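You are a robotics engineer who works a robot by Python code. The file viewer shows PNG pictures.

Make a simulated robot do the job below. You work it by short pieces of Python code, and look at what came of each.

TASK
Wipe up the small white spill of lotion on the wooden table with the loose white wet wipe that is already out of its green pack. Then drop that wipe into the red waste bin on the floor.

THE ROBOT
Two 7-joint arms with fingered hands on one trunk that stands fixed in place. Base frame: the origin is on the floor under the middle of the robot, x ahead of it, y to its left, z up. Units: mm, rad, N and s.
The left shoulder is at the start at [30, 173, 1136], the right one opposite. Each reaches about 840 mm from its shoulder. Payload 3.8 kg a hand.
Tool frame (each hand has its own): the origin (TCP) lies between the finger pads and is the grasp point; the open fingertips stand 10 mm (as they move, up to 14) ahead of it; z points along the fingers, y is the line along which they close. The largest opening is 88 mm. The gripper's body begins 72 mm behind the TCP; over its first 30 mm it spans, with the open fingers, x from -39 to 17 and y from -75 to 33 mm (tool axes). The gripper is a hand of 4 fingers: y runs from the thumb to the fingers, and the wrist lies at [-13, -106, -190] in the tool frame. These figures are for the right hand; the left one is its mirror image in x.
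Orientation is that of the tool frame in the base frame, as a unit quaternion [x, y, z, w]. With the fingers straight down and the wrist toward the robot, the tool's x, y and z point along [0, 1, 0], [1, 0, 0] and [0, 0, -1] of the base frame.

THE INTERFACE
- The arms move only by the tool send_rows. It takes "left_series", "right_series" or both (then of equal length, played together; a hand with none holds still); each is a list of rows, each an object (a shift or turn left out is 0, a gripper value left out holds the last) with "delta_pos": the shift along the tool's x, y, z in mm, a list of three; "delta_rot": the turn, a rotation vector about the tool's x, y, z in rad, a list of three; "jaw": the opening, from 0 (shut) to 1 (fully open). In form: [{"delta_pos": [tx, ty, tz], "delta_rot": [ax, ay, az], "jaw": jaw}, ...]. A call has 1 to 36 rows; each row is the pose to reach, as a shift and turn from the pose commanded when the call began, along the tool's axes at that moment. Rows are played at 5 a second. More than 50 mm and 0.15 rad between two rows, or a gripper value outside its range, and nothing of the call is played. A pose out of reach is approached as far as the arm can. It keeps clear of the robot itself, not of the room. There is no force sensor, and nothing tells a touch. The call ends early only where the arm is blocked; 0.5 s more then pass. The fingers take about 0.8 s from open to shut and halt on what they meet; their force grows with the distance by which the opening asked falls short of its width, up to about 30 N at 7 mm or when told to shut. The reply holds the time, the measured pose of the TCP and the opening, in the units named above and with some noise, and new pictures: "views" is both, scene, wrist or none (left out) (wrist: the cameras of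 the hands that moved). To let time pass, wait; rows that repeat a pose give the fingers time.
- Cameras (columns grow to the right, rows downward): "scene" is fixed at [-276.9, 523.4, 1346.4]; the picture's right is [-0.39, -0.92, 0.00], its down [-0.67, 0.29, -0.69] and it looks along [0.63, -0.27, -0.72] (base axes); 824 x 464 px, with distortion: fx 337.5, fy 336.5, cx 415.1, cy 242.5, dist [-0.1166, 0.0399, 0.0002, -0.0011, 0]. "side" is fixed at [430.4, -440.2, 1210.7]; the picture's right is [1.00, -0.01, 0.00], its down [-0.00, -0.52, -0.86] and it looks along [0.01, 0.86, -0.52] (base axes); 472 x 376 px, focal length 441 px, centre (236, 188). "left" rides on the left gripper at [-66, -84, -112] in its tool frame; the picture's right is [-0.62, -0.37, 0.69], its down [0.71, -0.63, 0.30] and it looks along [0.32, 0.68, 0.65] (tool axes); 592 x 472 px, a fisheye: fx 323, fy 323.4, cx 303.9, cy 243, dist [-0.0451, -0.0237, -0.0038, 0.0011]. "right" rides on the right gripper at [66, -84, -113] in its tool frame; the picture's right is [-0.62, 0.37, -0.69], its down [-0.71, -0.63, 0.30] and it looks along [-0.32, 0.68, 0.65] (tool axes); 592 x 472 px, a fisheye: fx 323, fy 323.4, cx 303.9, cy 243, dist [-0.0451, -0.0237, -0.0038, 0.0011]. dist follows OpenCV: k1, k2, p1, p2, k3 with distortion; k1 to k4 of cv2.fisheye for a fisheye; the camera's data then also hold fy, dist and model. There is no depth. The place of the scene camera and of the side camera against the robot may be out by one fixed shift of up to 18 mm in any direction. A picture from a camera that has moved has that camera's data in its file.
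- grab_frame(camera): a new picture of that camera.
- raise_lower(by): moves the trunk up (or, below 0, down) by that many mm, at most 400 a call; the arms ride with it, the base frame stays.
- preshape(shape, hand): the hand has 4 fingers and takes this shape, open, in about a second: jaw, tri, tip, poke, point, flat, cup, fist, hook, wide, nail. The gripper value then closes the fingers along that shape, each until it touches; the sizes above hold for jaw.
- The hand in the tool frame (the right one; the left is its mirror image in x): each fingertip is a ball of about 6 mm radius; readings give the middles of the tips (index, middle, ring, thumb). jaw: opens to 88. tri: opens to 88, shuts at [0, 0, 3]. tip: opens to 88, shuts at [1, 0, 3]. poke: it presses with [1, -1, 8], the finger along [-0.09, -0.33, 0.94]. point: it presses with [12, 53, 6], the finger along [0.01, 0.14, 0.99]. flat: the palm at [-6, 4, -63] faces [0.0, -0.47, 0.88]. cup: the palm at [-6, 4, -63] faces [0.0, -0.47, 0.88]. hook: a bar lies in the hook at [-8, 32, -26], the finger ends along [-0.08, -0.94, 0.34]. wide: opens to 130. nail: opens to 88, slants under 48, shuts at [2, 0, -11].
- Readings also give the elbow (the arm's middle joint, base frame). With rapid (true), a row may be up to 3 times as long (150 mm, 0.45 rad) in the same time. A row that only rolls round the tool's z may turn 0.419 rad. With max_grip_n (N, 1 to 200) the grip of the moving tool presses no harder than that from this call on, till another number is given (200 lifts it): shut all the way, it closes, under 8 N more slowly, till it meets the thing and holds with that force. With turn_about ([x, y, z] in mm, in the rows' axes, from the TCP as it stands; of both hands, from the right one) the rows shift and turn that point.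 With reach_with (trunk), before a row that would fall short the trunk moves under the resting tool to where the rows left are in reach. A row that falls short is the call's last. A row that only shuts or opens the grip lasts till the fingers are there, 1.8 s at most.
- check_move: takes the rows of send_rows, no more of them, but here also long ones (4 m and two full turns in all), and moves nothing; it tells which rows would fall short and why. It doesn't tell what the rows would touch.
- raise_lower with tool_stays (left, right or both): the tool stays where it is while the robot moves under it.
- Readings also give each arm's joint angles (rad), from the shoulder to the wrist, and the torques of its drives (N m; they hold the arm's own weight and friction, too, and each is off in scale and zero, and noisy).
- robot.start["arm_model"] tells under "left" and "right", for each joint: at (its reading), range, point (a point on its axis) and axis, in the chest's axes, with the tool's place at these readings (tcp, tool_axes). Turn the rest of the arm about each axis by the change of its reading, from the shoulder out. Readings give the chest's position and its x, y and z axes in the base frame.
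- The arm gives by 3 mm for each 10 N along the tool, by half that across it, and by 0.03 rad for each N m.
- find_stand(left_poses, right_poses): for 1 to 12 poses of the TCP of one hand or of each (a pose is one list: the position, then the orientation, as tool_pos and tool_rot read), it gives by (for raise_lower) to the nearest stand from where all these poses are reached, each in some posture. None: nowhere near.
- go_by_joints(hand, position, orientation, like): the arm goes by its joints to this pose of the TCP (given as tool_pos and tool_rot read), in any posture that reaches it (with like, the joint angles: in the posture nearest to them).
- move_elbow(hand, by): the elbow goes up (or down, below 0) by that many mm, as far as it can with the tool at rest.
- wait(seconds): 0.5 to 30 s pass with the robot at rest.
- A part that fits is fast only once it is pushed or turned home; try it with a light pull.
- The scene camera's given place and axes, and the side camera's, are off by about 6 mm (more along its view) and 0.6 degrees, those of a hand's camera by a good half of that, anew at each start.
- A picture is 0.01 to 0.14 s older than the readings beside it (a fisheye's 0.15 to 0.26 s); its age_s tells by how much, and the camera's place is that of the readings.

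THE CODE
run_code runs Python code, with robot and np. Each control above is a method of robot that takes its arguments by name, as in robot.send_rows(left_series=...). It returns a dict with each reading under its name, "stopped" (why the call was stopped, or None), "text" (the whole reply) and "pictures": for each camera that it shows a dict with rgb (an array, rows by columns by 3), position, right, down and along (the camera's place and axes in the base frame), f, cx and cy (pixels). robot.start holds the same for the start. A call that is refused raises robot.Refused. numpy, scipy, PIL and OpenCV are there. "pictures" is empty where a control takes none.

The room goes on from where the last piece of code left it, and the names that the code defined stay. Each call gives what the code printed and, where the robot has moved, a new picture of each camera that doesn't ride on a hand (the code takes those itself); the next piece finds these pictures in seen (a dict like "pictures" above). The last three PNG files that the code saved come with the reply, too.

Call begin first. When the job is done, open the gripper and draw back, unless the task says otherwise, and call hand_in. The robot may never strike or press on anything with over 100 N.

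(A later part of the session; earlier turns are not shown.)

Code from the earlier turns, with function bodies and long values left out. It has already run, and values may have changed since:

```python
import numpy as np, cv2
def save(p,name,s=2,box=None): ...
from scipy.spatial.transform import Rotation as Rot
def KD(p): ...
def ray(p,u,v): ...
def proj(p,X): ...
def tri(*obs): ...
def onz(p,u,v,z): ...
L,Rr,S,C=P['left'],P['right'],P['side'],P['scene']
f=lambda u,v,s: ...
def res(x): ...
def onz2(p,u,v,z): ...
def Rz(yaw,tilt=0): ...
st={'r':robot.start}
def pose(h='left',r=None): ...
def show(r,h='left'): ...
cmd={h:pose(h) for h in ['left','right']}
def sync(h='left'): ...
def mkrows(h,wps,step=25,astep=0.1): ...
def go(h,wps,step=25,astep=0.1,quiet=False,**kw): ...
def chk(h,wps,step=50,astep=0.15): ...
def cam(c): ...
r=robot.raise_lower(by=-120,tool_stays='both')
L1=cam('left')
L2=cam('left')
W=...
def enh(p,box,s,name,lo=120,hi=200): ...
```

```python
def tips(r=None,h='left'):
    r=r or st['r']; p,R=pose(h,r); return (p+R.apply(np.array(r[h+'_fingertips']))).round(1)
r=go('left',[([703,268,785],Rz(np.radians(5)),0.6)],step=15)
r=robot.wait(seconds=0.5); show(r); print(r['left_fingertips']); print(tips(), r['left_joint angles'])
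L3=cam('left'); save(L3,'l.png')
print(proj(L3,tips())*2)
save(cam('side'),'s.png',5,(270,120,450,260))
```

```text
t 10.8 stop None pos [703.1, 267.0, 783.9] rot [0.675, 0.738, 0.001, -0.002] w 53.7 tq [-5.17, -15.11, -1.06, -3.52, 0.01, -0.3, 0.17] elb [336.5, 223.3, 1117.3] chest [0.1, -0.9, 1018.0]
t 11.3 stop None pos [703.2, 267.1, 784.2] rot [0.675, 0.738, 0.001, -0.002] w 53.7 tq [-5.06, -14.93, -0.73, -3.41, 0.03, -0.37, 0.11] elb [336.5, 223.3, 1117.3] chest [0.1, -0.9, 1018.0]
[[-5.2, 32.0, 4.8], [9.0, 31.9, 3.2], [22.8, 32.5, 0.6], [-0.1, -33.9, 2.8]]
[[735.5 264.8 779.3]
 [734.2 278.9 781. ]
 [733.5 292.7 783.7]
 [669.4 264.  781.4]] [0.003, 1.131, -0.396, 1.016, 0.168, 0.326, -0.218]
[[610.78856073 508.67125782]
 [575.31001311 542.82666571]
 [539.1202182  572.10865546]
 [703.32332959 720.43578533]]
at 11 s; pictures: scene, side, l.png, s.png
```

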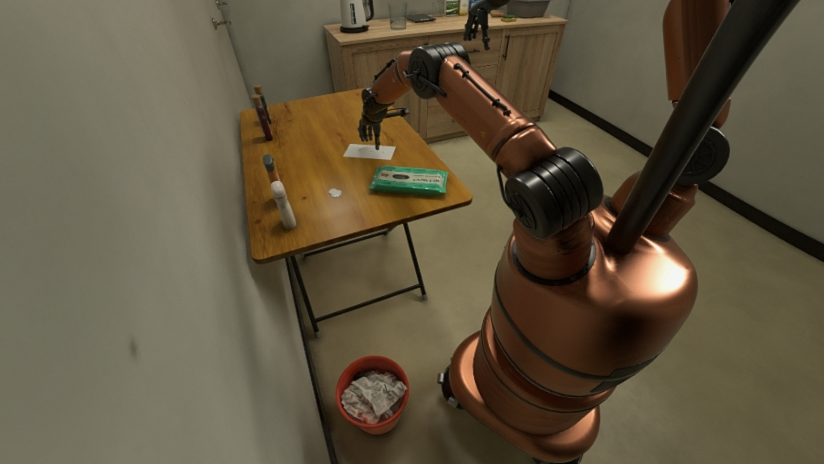

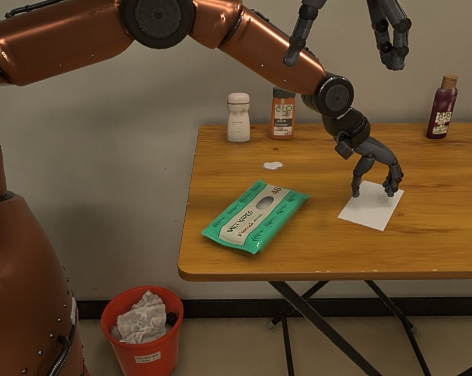

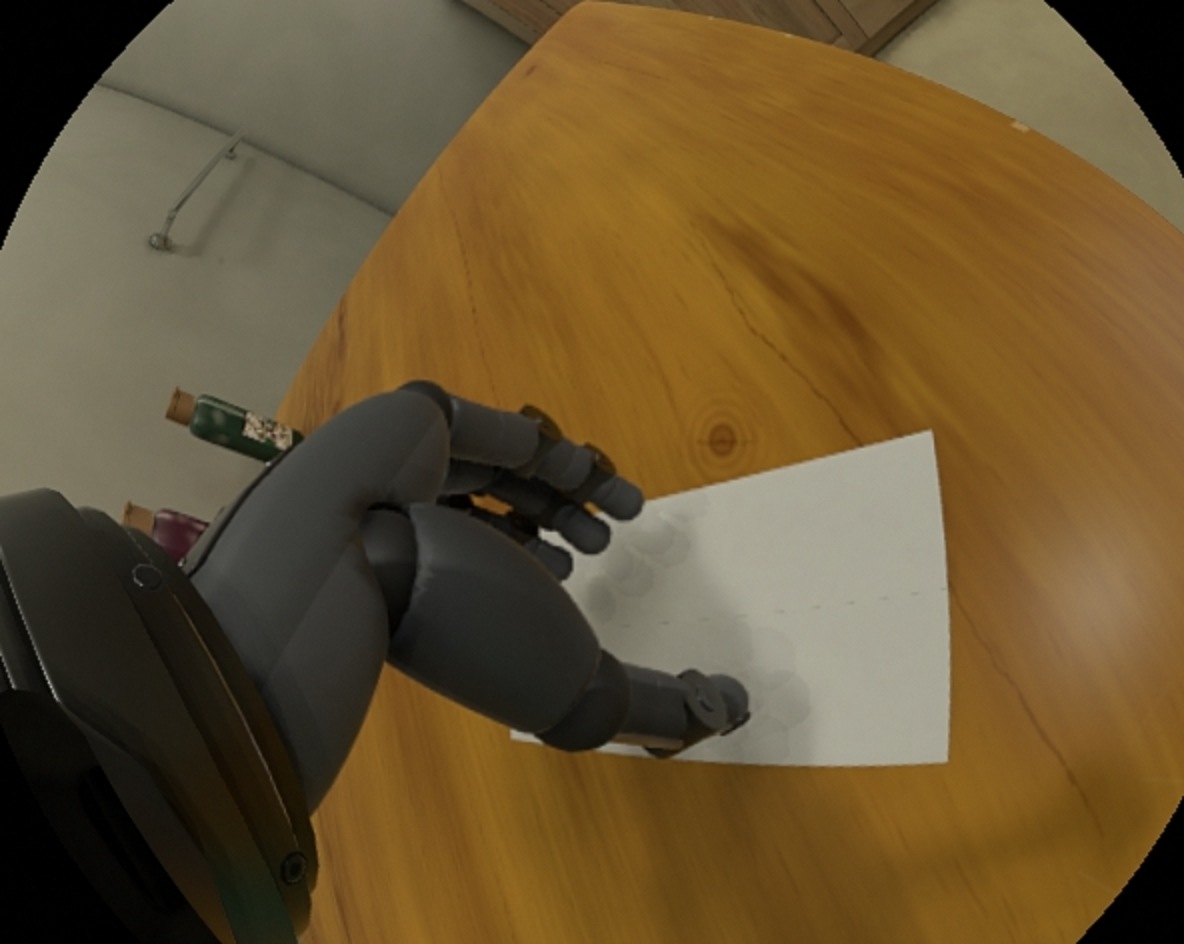

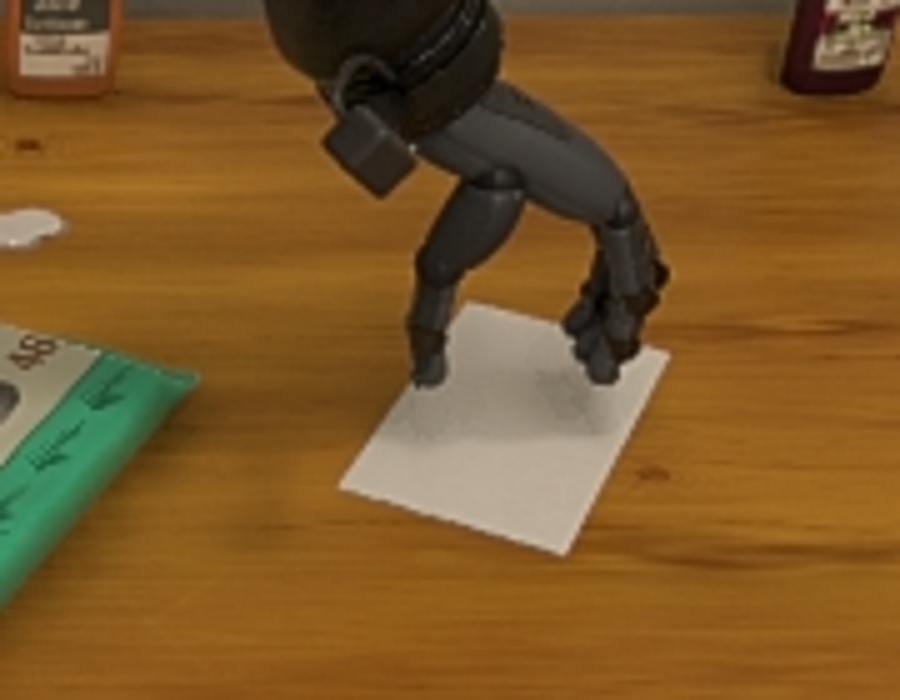

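```python
for yaw in [-10,-20,-31]:
  for c in [[708,272],[700,259],[692,246]]:
    print(yaw,c); chk('left',[(c+[785],Rz(np.radians(yaw))),(c+[752],None)])
```

```text
-10 [708, 272]
every row is in reach
left fingertips at the last pose, as now bent (base frame): [[739.0, 260.0, 747.0], [742.0, 274.0, 748.0], [745.0, 288.0, 751.0], [676.0, 277.0, 748.0]]
-10 [700, 259]
every row is in reach
left fingertips at the last pose, as now bent (base frame): [[731.0, 247.0, 747.0], [734.0, 261.0, 748.0], [737.0, 275.0, 751.0], [668.0, 264.0, 748.0]]
-10 [692, 246]
every row is in reach
left fingertips at the last pose, as now bent (base frame): [[723.0, 234.0, 747.0], [726.0, 248.0, 748.0], [729.0, 262.0, 751.0], [660.0, 251.0, 748.0]]
-20 [708, 272]
every row is in reach
left fingertips at the last pose, as now bent (base frame): [[737.0, 255.0, 747.0], [742.0, 268.0, 748.0], [747.0, 281.0, 751.0], [678.0, 282.0, 748.0]]
-20 [700, 259]
every row is in reach
left fingertips at the last pose, as now bent (base frame): [[729.0, 242.0, 747.0], [734.0, 255.0, 748.0], [739.0, 268.0, 751.0], [670.0, 269.0, 748.0]]
-20 [692, 246]
every row is in reach
left fingertips at the last pose, as now bent (base frame): [[721.0, 229.0, 747.0], [726.0, 242.0, 748.0], [731.0, 255.0, 751.0], [662.0, 256.0, 748.0]]
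-31 [708, 272]
every row is in reach
left fingertips at the last pose, as now bent (base frame): [[733.0, 250.0, 747.0], [741.0, 262.0, 748.0], [749.0, 274.0, 751.0], [680.0, 288.0, 748.0]]
-31 [700, 259]
every row is in reach
left fingertips at the last pose, as now bent (base frame): [[725.0, 237.0, 747.0], [733.0, 249.0, 748.0], [741.0, 261.0, 751.0], [672.0, 275.0, 748.0]]
-31 [692, 246]
every row is in reach
left fingertips at the last pose, as now bent (base frame): [[717.0, 224.0, 747.0], [725.0, 236.0, 748.0], [733.0, 248.0, 751.0], [664.0, 262.0, 748.0]]
at 11 s; pictures: scene, side
```

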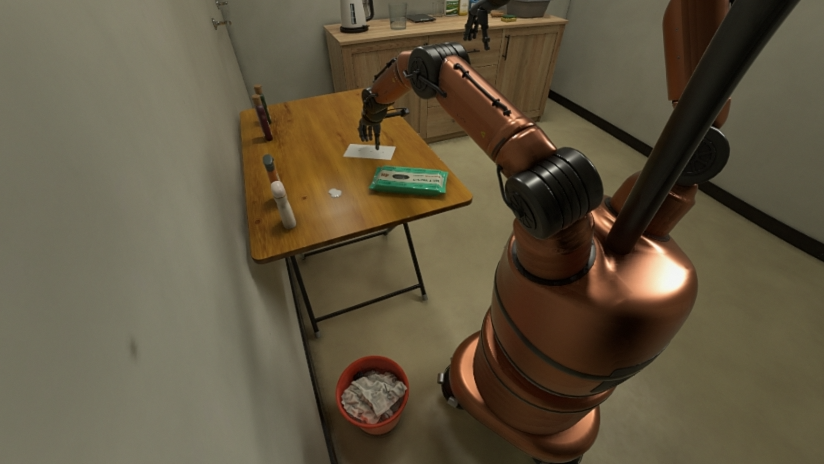

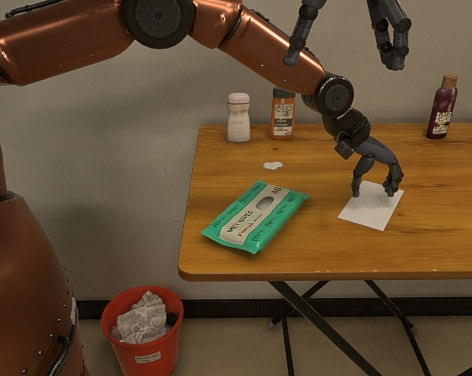

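```python
go('left',[([706,271,780],Rz(np.radians(-31)),0.6)],step=15,astep=0.08)
go('left',[([706,271,766],None)],step=7)
for z in [764,762,760,758,756]:
    r=go('left',[([706,271,z],None)],quiet=True)
    print(z,r['left_tool_pos'],r['left_joint torques'],r['left_fingertips'],r['left_joint angles'][3])
L4=cam('left'); save(L4,'l.png')
save(cam('side'),'s.png',5,(270,120,450,260))
```

```text
t 13.3 stop None pos [705.7, 270.5, 780.0] rot [0.87, 0.493, -0.001, -0.001] w 53.7 tq [-5.06, -15.6, 2.19, -3.11, 0.36, -0.15, 0.11] elb [337.4, 283.7, 1042.4] chest [0.1, -0.9, 1018.0]
t 14.2 stop None pos [706.4, 268.3, 765.7] rot [0.87, 0.493, -0.001, -0.001] w 53.7 tq [-5.24, -16.47, 1.78, -2.95, 0.29, -0.23, 0.14] elb [337.8, 278.0, 1027.0] chest [0.1, -0.9, 1018.0]
764 [706.7, 269.7, 763.9] [-5.06, -16.11, 2.0, -3.36, 0.32, -0.19, 0.1] [[-5.2, 32.0, 4.8], [9.0, 31.9, 3.2], [22.8, 32.5, 0.6], [-0.1, -33.9, 2.8]] 0.518
762 [707.4, 269.8, 760.7] [-5.05, -15.94, 2.0, -3.15, 0.31, -0.23, 0.11] [[-5.2, 32.0, 4.8], [9.0, 31.9, 3.2], [22.8, 32.5, 0.6], [-0.1, -33.9, 2.8]] 0.504
760 [708.1, 270.7, 760.7] [-4.92, -14.39, 1.36, -2.63, 0.06, -0.12, 0.09] [[-5.2, 32.0, 4.8], [9.0, 31.9, 3.2], [22.8, 32.5, 0.6], [-0.1, -33.9, 2.8]] 0.504
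758 [705.8, 269.4, 759.8] [-4.49, -12.62, 0.67, -1.6, -0.12, 0.16, 0.13] [[-5.3, 31.9, 3.6], [9.4, 33.4, 2.8], [22.8, 32.5, 0.6], [-0.1, -33.9, 2.8]] 0.522
756 [707.9, 270.4, 758.1] [-3.25, -10.81, -0.05, -0.4, -0.43, 0.15, 0.04] [[-5.3, 31.9, 3.6], [8.7, 32.6, 2.8], [22.8, 32.5, 0.6], [0.4, -33.4, 2.7]] 0.515
at 17 s; pictures: scene, side, l.png, s.png
```

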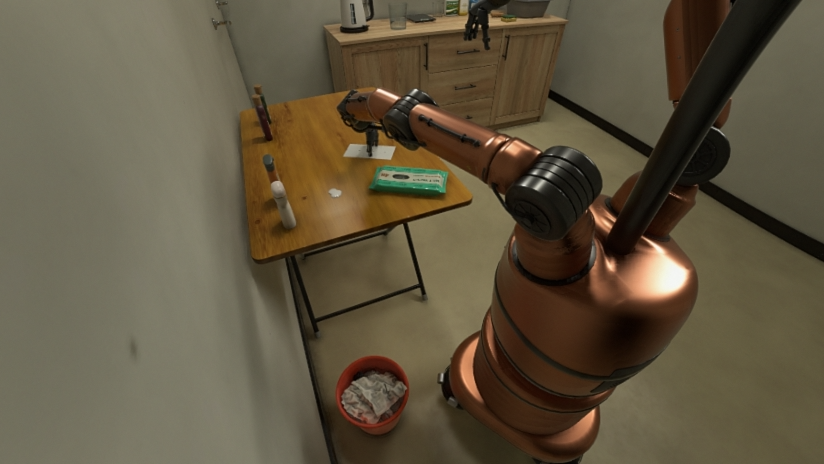

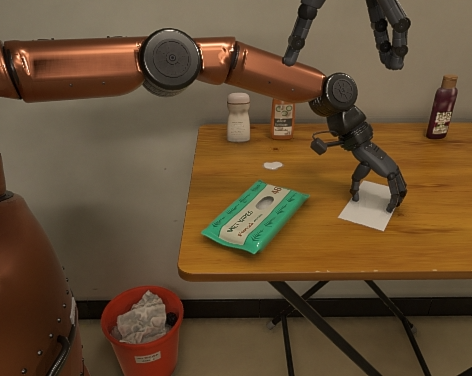

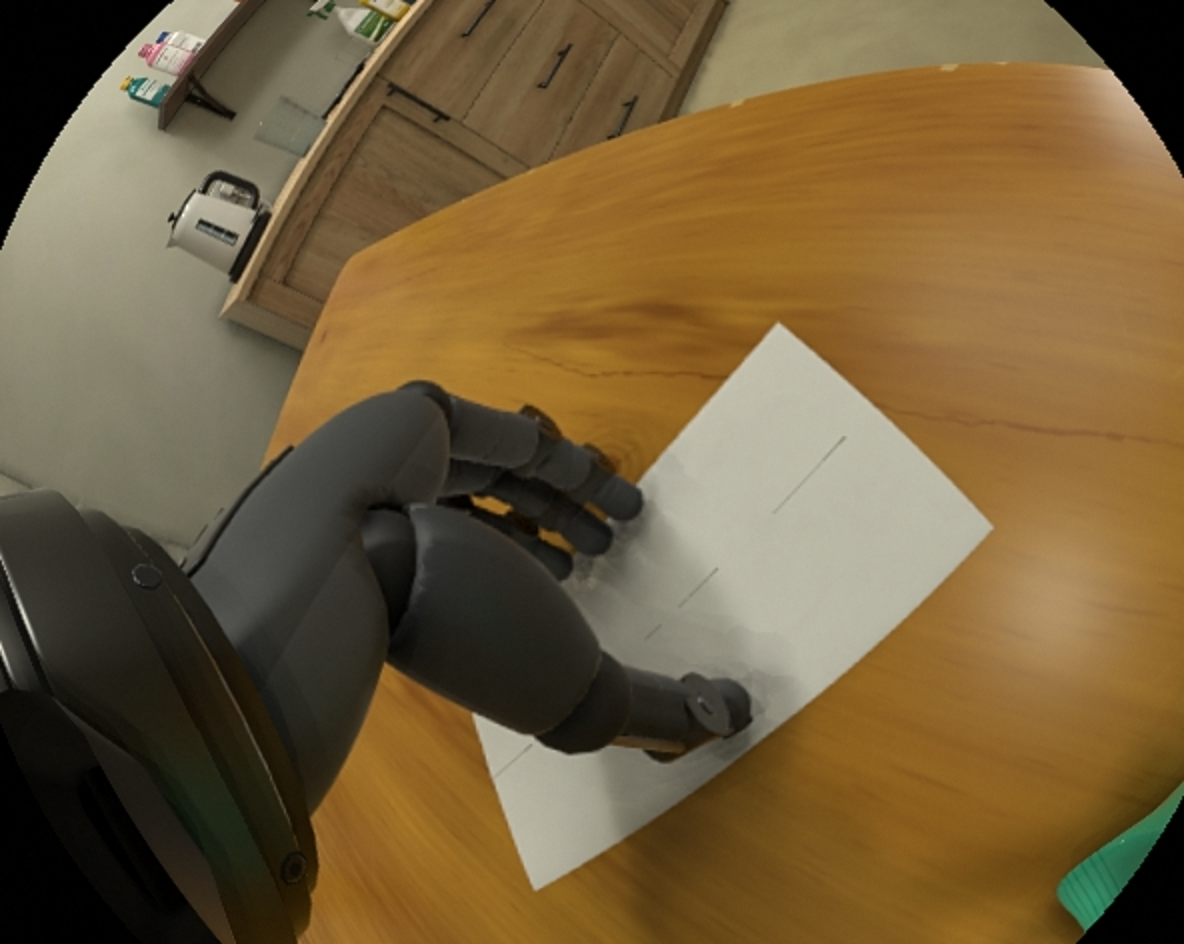

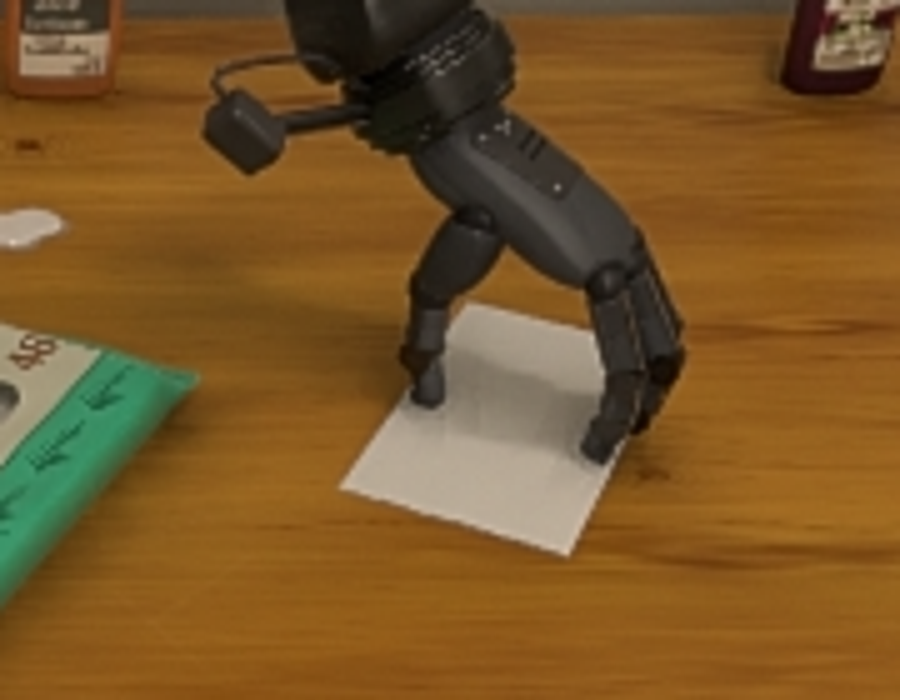

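```python
go('left',[([706,271,768],None)],step=12)
go('left',[([706,271,768],None,0.42)])
r=go('left',[([706,271,761],None),([706,271,757],None)],step=4); print(r['left_fingertips'])
save(cam('left'),'l0.png')
r=go('left',[(None,None,j) for j in [0.36,0.3,0.24,0.2,0.2]]); print(r['left_fingertips'])
save(cam('left'),'l.png')
save(cam('side'),'s.png',5,(270,120,450,260))
```

```text
t 17.7 stop None pos [705.8, 268.5, 765.3] rot [0.87, 0.493, 0.0, -0.001] w 53.8 tq [-5.45, -15.65, 1.49, -3.36, 0.21, -0.14, 0.15] elb [334.8, 280.7, 1031.2] chest [0.3, -0.5, 1018.3]
t 18.8 stop None pos [706.1, 268.7, 765.7] rot [0.87, 0.493, 0.0, -0.001] w 35.5 tq [-5.25, -15.97, 1.93, -3.13, 0.29, -0.19, 0.12] elb [336.0, 277.5, 1030.3] chest [0.6, -0.4, 1018.3]
t 19.9 stop None pos [706.2, 269.9, 759.8] rot [0.87, 0.493, 0.001, 0.001] w 37.3 tq [-3.85, -12.7, 0.06, -1.83, -0.3, -0.11, 0.07] elb [335.8, 279.3, 1023.3] chest [-0.1, -0.7, 1018.4]
[[-5.0, 23.7, 3.1], [9.0, 23.9, 3.1], [22.8, 24.6, -0.5], [0.4, -24.7, 2.0]]
t 21.9 stop None pos [707.3, 270.4, 758.6] rot [0.87, 0.494, 0.001, 0.001] w 13.1 tq [-4.05, -13.34, 0.51, -1.59, -0.22, 0.06, 0.09] elb [336.5, 276.4, 1020.6] chest [0.2, -0.6, 1018.4]
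[[-5.1, 9.0, 1.4], [9.2, 14.1, 1.6], [23.4, 9.3, -0.4], [-1.2, -5.6, 0.9]]
at 22 s; pictures: scene, side, l0.png, l.png, s.png
```

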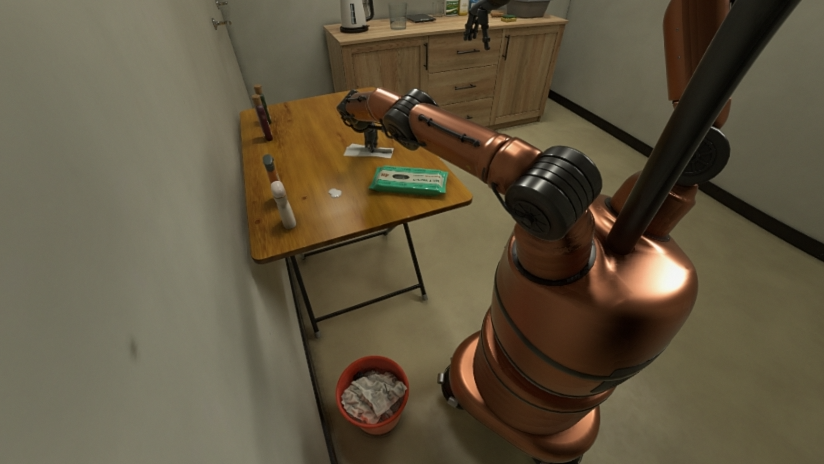

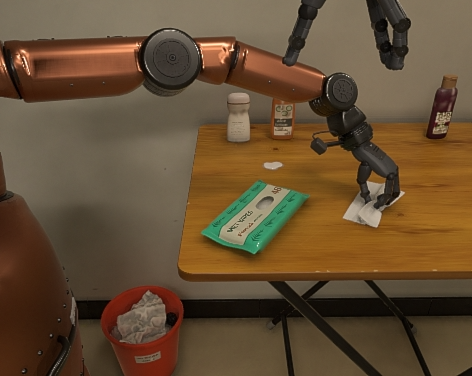

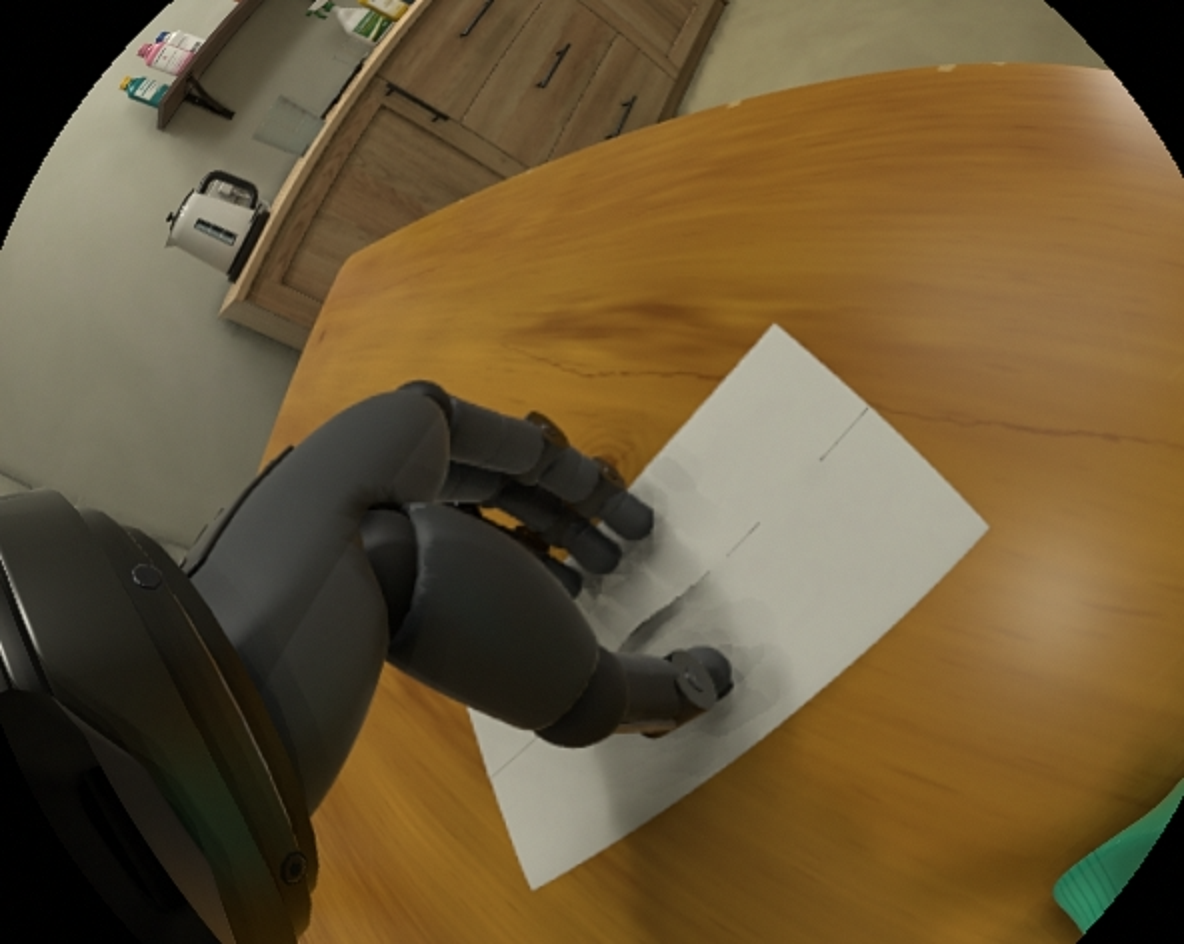

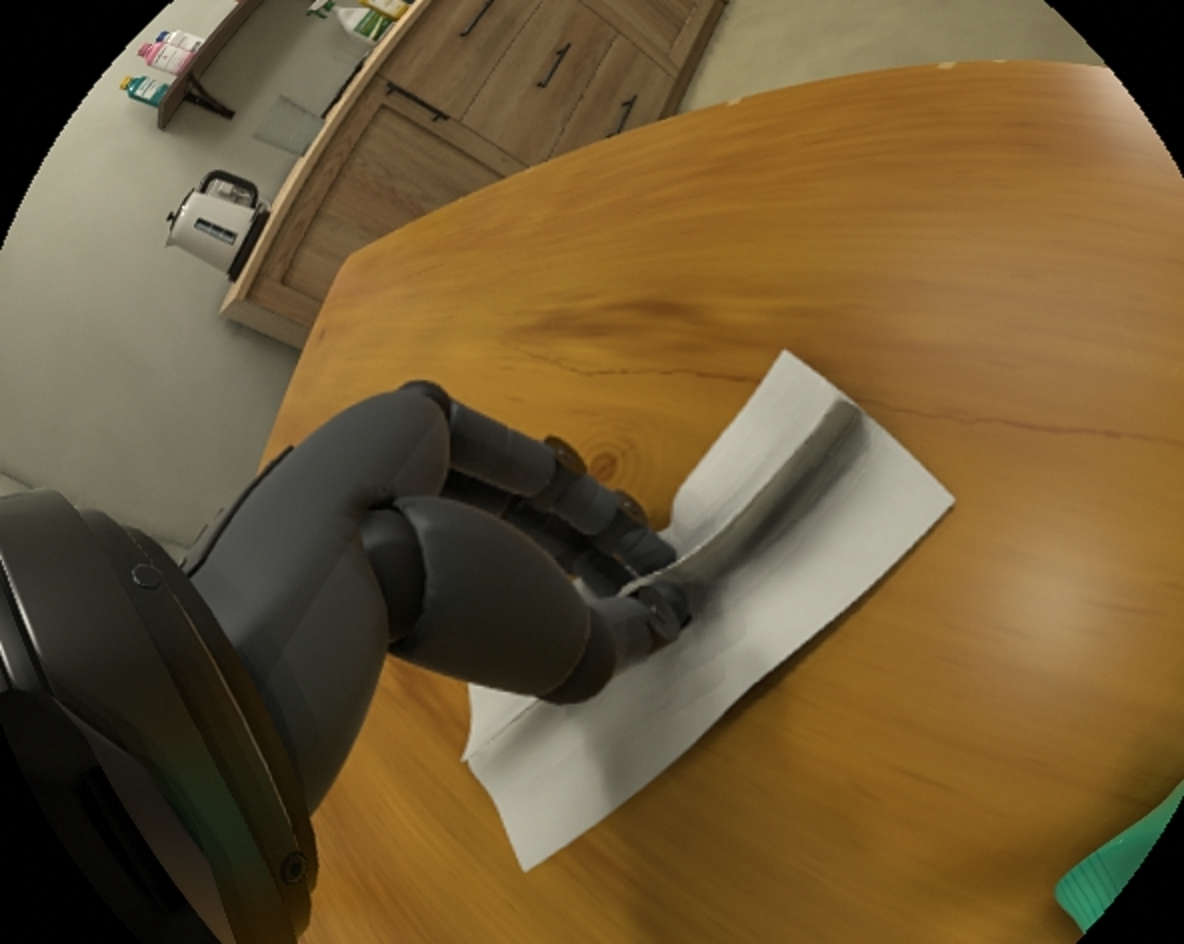

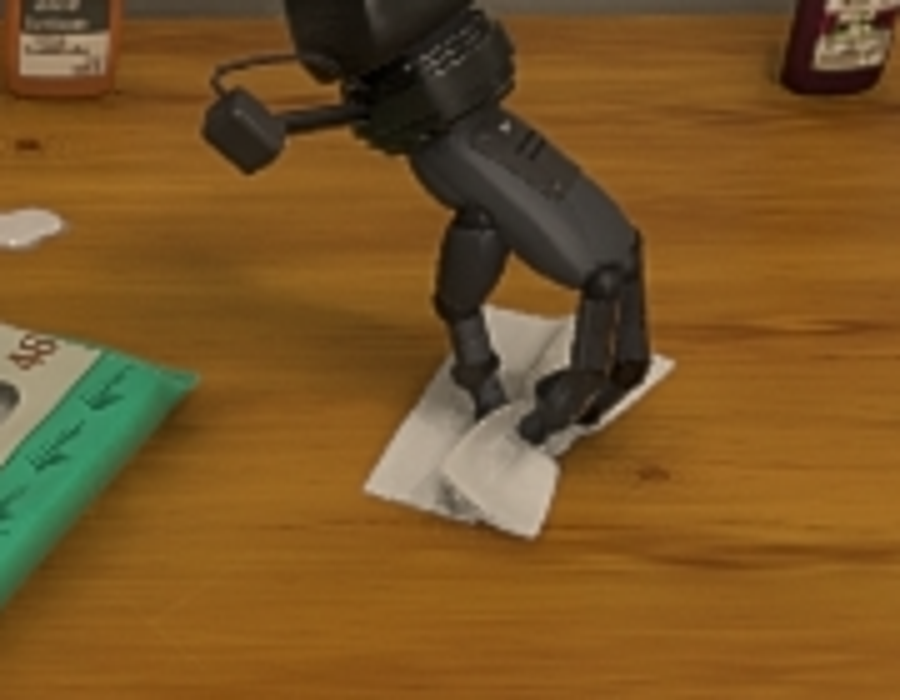

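```python
r=go('left',[(None,None,j) for j in [0.1,0.0,0.0]]); print(r['left_fingertips'])
r=go('left',[([704,271,765],None),([695,275,810],None)],step=8); print(r['left_fingertips'])
robot.wait(seconds=0.5)
save(cam('left'),'l.png')
save(cam('side'),'s.png',5,(270,120,450,260))
```

```text
t 23.7 stop None pos [707.1, 270.9, 758.7] rot [0.87, 0.494, 0.001, 0.001] w 4.9 tq [-4.36, -12.64, 0.61, -1.95, -0.16, 0.02, 0.1] elb [336.5, 276.4, 1020.6] chest [0.2, -0.5, 1018.4]
[[-4.9, 7.0, 2.5], [9.0, 6.5, 1.5], [22.8, 5.2, -0.2], [-0.3, -1.6, 0.6]]
t 25.8 stop None pos [694.9, 272.1, 806.5] rot [0.87, 0.493, 0.0, -0.001] w 1.7 tq [-5.2, -15.29, 2.29, -3.36, 0.28, -0.13, 0.16] elb [322.8, 294.8, 1079.2] chest [0.4, -0.4, 1018.4]
[[-4.8, 6.7, 2.8], [10.1, 5.3, 1.3], [22.8, 1.6, -0.4], [-0.2, 0.3, -0.6]]
at 27 s; pictures: scene, side, l.png, s.png
```

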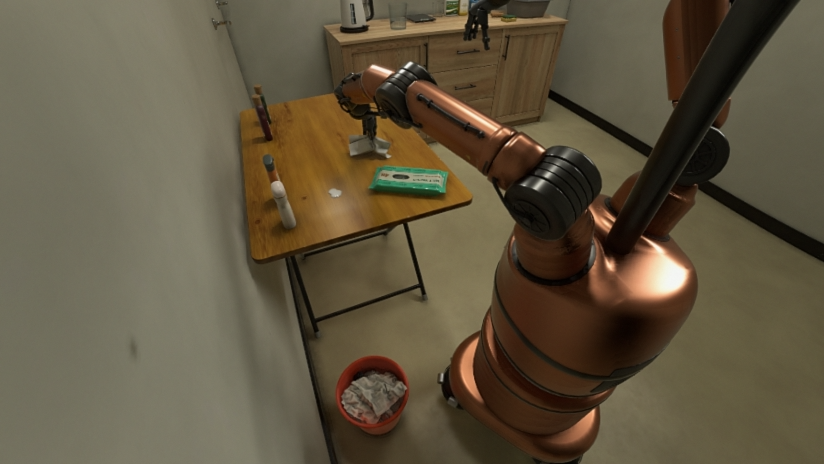

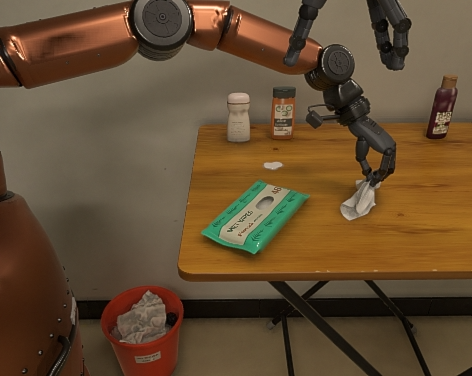

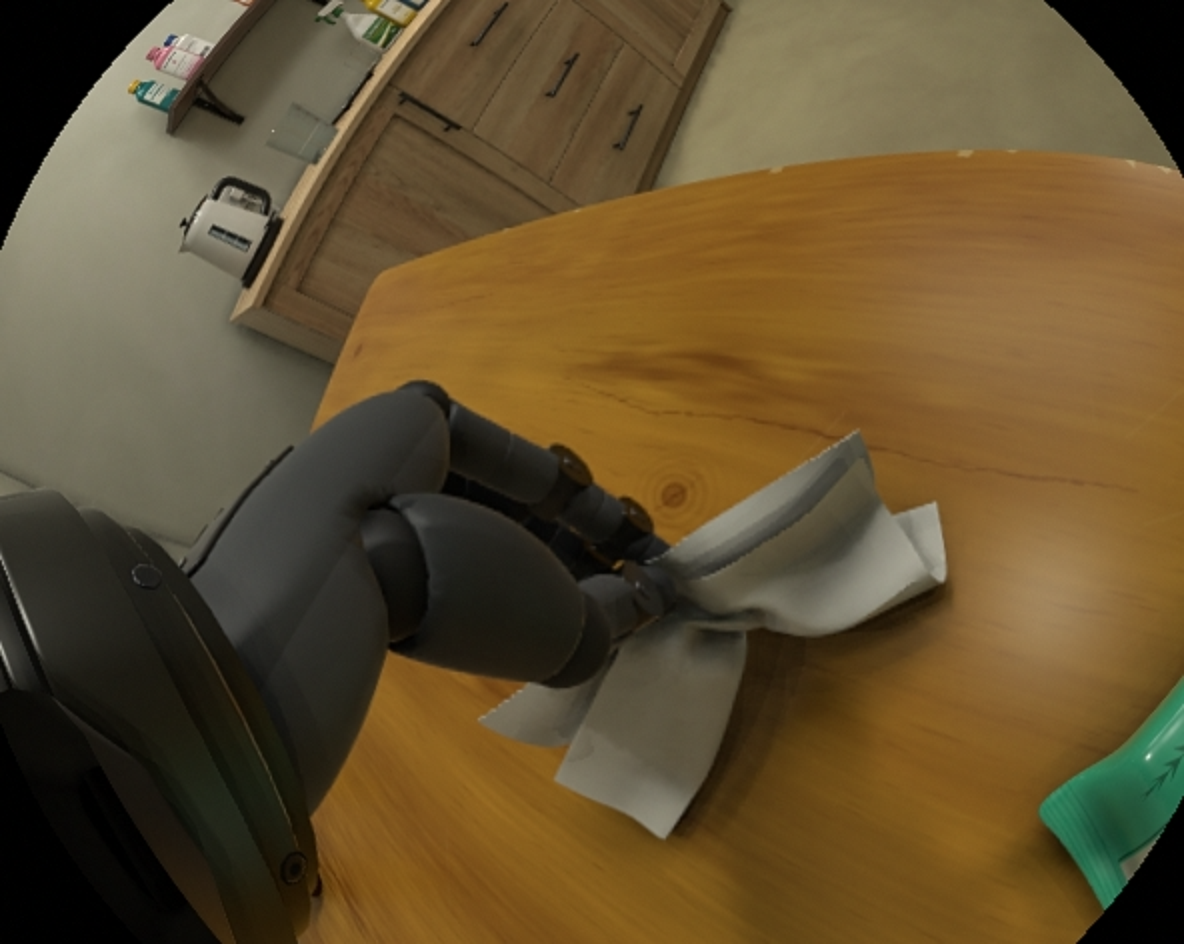

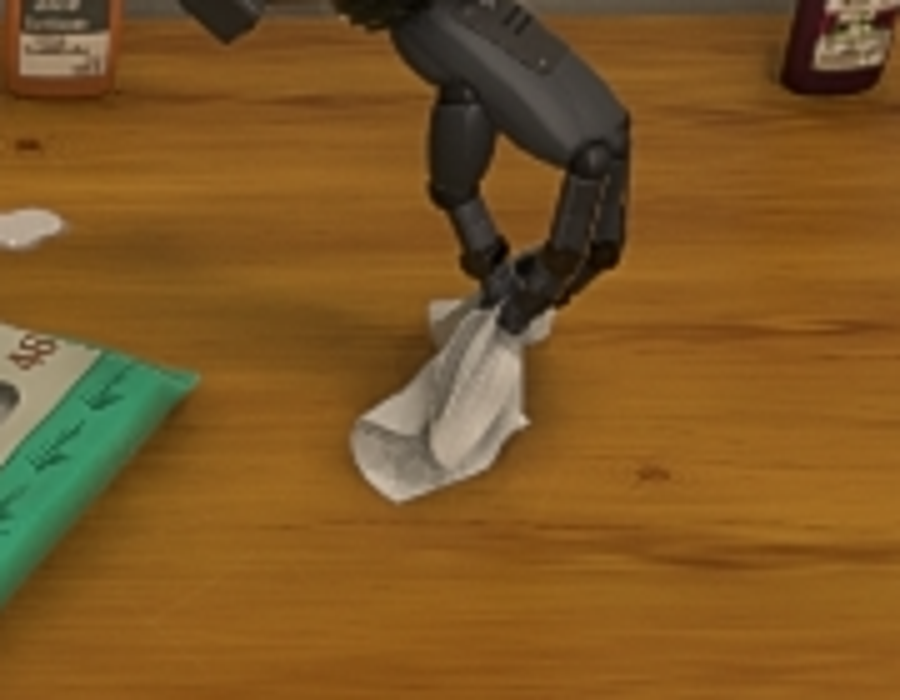

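```python
go('left',[([680,300,850],None),([600,420,850],Rz(np.radians(15)))],step=20,astep=0.08)
r=robot.wait(seconds=0.5); show(r); print(r['left_fingertips'])
L5=cam('left');save(L5,'l.png')
save(cam('side'),'s.png',5,(220,80,400,220))
```

```text
t 30.3 stop None pos [601.8, 419.6, 847.3] rot [0.608, 0.794, 0.0, 0.0] w 1.3 tq [-4.25, -13.51, 0.81, -3.1, 0.1, -0.39, 0.11] elb [263.1, 308.0, 1201.9] chest [0.6, -0.5, 1018.3]
t 30.9 stop None pos [599.5, 419.6, 848.7] rot [0.608, 0.794, 0.0, 0.0] w 1.3 tq [-4.11, -13.15, 0.39, -3.33, 0.06, -0.31, 0.12] elb [262.9, 307.7, 1200.5] chest [0.5, -0.4, 1018.3]
[[-4.8, 7.5, 3.8], [9.6, 4.9, 1.5], [22.8, 1.6, -0.4], [1.0, 2.3, -0.7]]
at 32 s; pictures: scene, side, l.png, s.png
```

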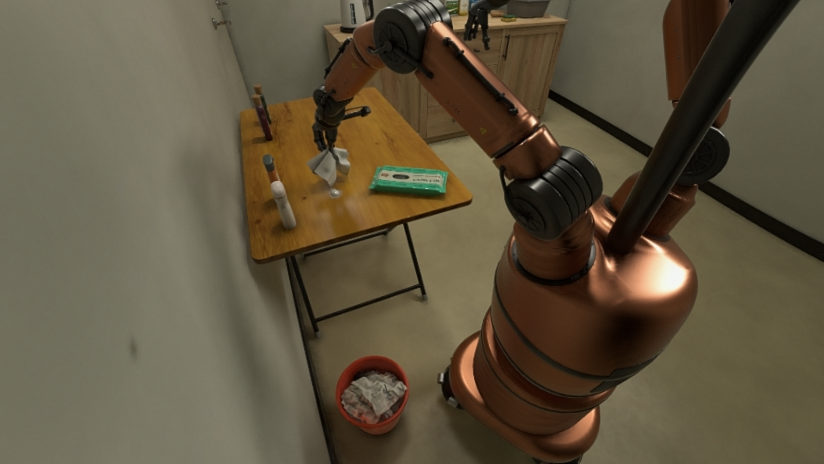

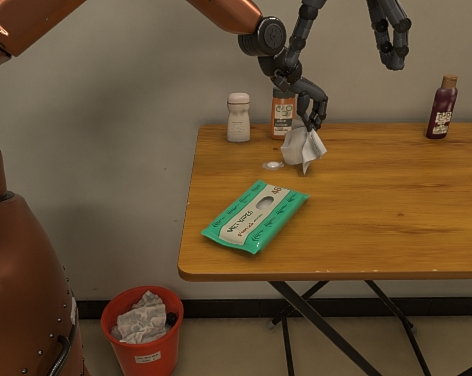

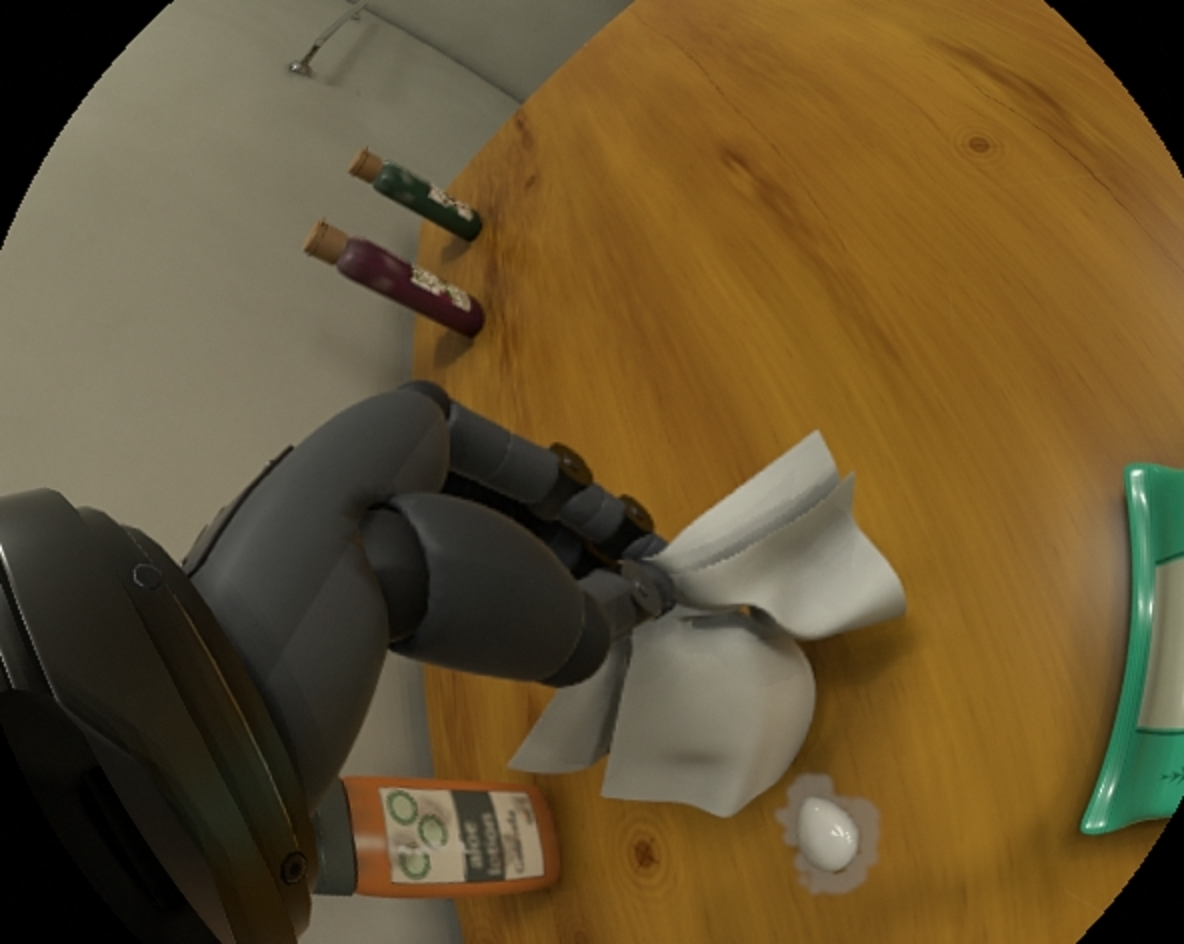

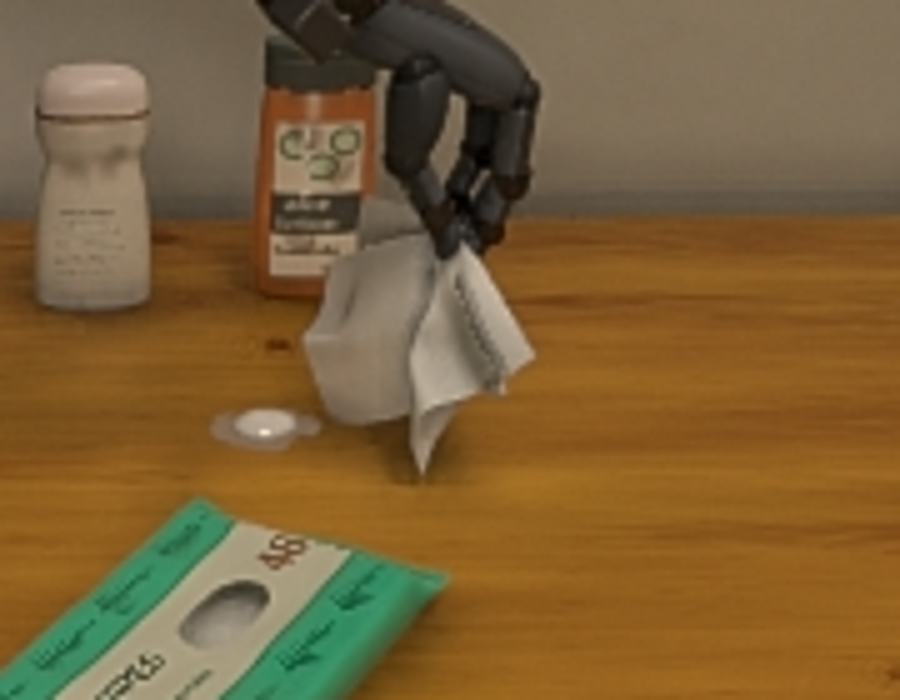

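```python
print([onz(L5,*f(*a,2),750) for a in [(828,835),(812,773),(778,820),(825,895),(880,825)]])
go('left',[([585,436,800],None),([598,440,770],None)],step=10)
for z in [767,764,762]:
    r=go('left',[([598,440,z],None)],quiet=True)
    print(z,r['left_tool_pos'],r['left_joint torques'],r['left_fingertips'])
L6=cam('left');save(L6,'l.png')
save(cam('side'),'s.png',5,(220,80,400,220))
```

```text
[array([532.1, 434.5, 750. ]), array([556.7, 433.9, 750. ]), array([544. , 452.3, 750. ]), array([509.5, 441.6, 750. ]), array([529. , 414.7, 750. ])]
t 38.3 stop None pos [598.1, 437.9, 768.7] rot [0.608, 0.794, 0.0, 0.0] w 1.3 tq [-4.66, -14.71, 0.5, -3.15, 0.05, -0.29, 0.17] elb [274.6, 340.4, 1149.8] chest [0.5, -0.4, 1018.3]
767 [598.6, 440.4, 766.0] [-4.13, -14.1, 1.07, -3.09, 0.01, -0.34, 0.12] [[-4.8, 7.5, 3.8], [9.6, 4.9, 1.5], [22.8, 1.6, -0.4], [1.0, 2.3, -0.7]]
764 [599.4, 439.1, 763.5] [-4.07, -14.12, 1.22, -3.01, 0.0, -0.38, 0.11] [[-4.8, 7.5, 3.8], [9.6, 4.9, 1.5], [22.8, 1.6, -0.4], [1.0, 2.3, -0.7]]
762 [599.4, 440.3, 760.8] [-4.11, -14.27, 1.18, -2.94, -0.02, -0.37, 0.1] [[-4.8, 7.5, 3.8], [9.6, 4.9, 1.5], [22.8, 1.6, -0.4], [1.0, 2.3, -0.7]]
at 41 s; pictures: scene, side, l.png, s.png
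```

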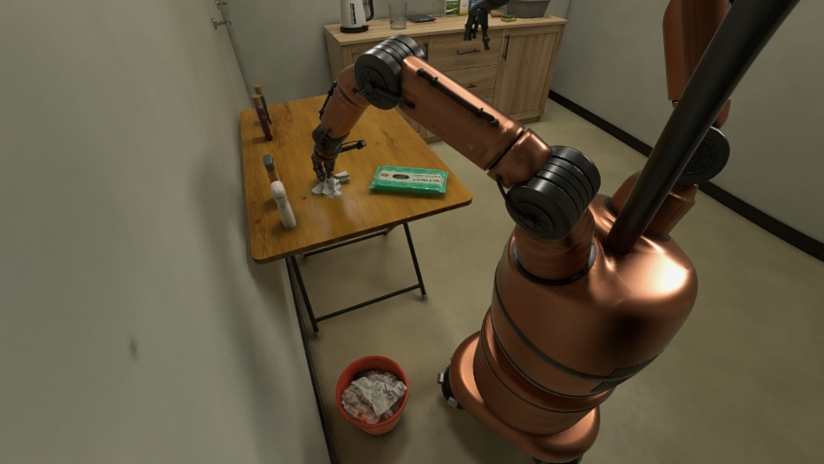

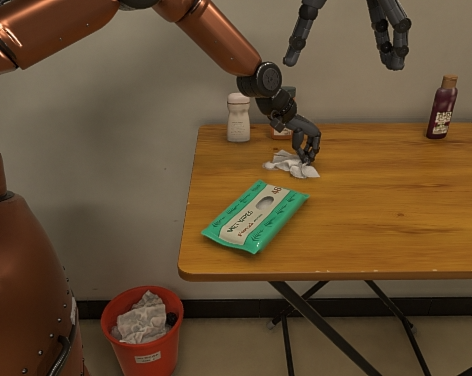

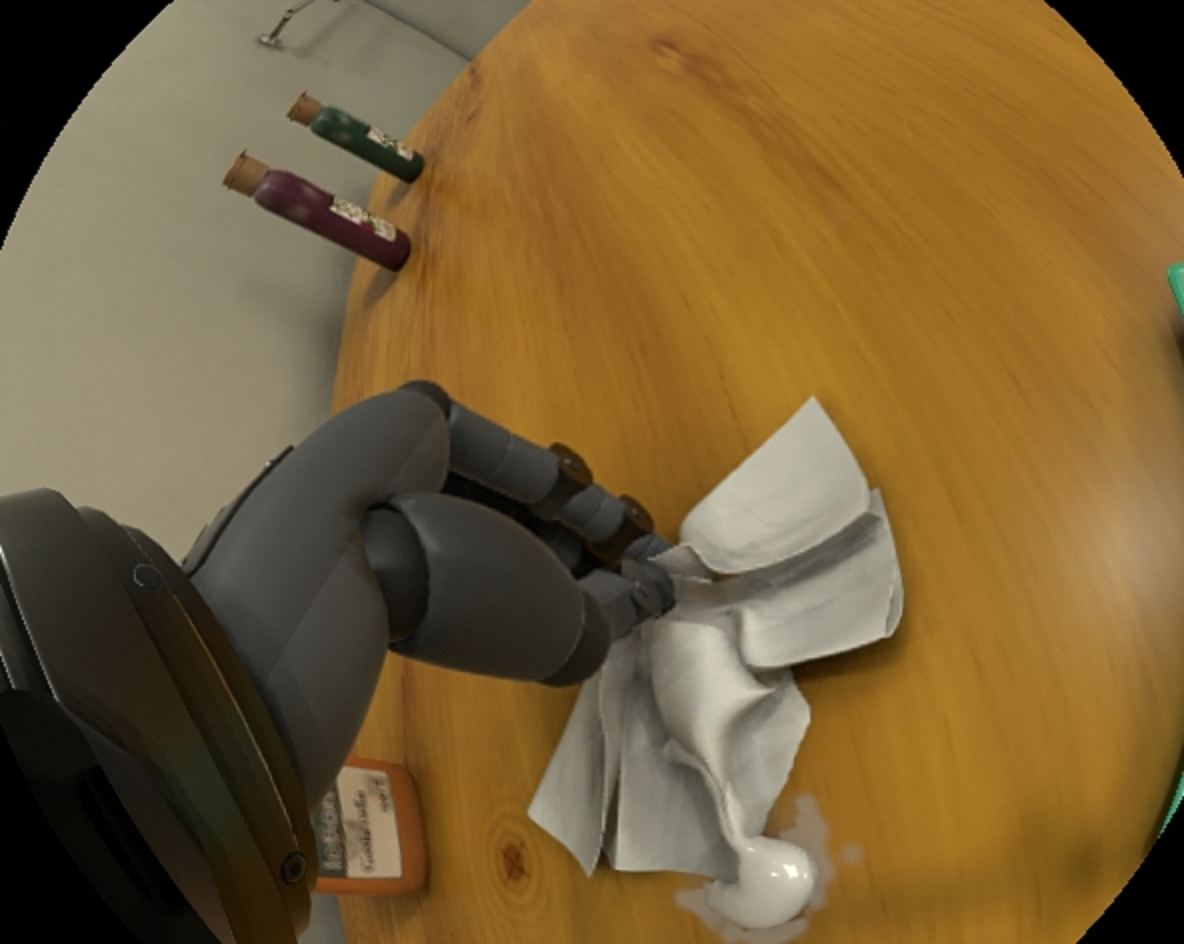

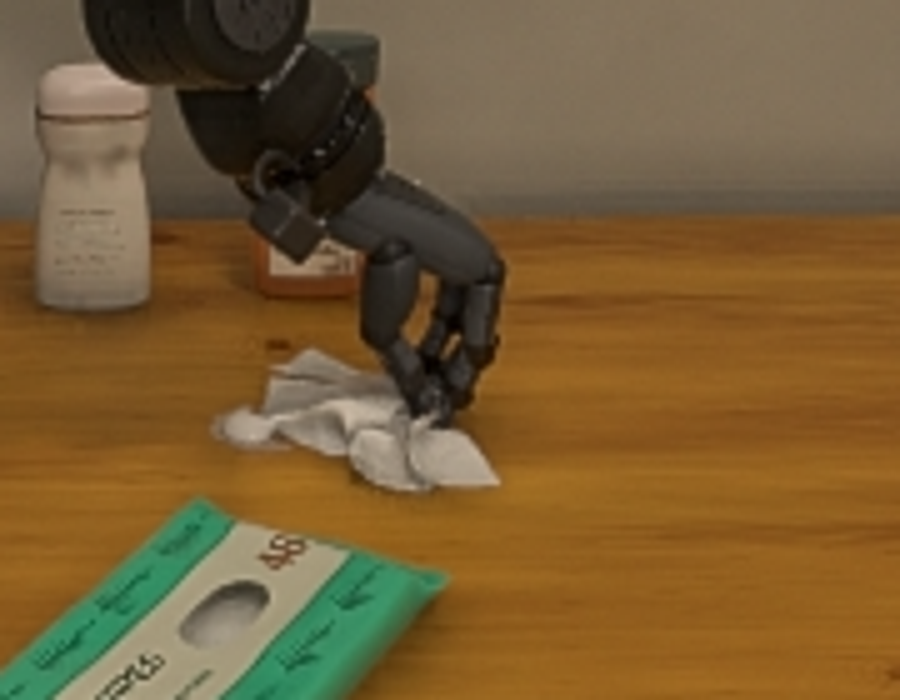

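```python
robot.wait(seconds=2)
La=cam('left');save(La,'a.png',3,(230,170,500,472))
go('left',[([598,440,790],None),([585,438,850],None)],step=12)
robot.wait(seconds=0.5)
L7=cam('left');save(L7,'l.png')
save(cam('side'),'s.png',5,(220,80,400,220))
```

```text
t 45.1 stop None pos [585.8, 437.3, 849.3] rot [0.608, 0.794, 0.0, 0.0] w 1.3 tq [-3.85, -13.24, 0.53, -3.41, -0.04, -0.27, 0.12] elb [250.9, 321.1, 1202.3] chest [0.6, -0.4, 1018.3]
at 46 s; pictures: scene, side, a.png, l.png, s.png
```

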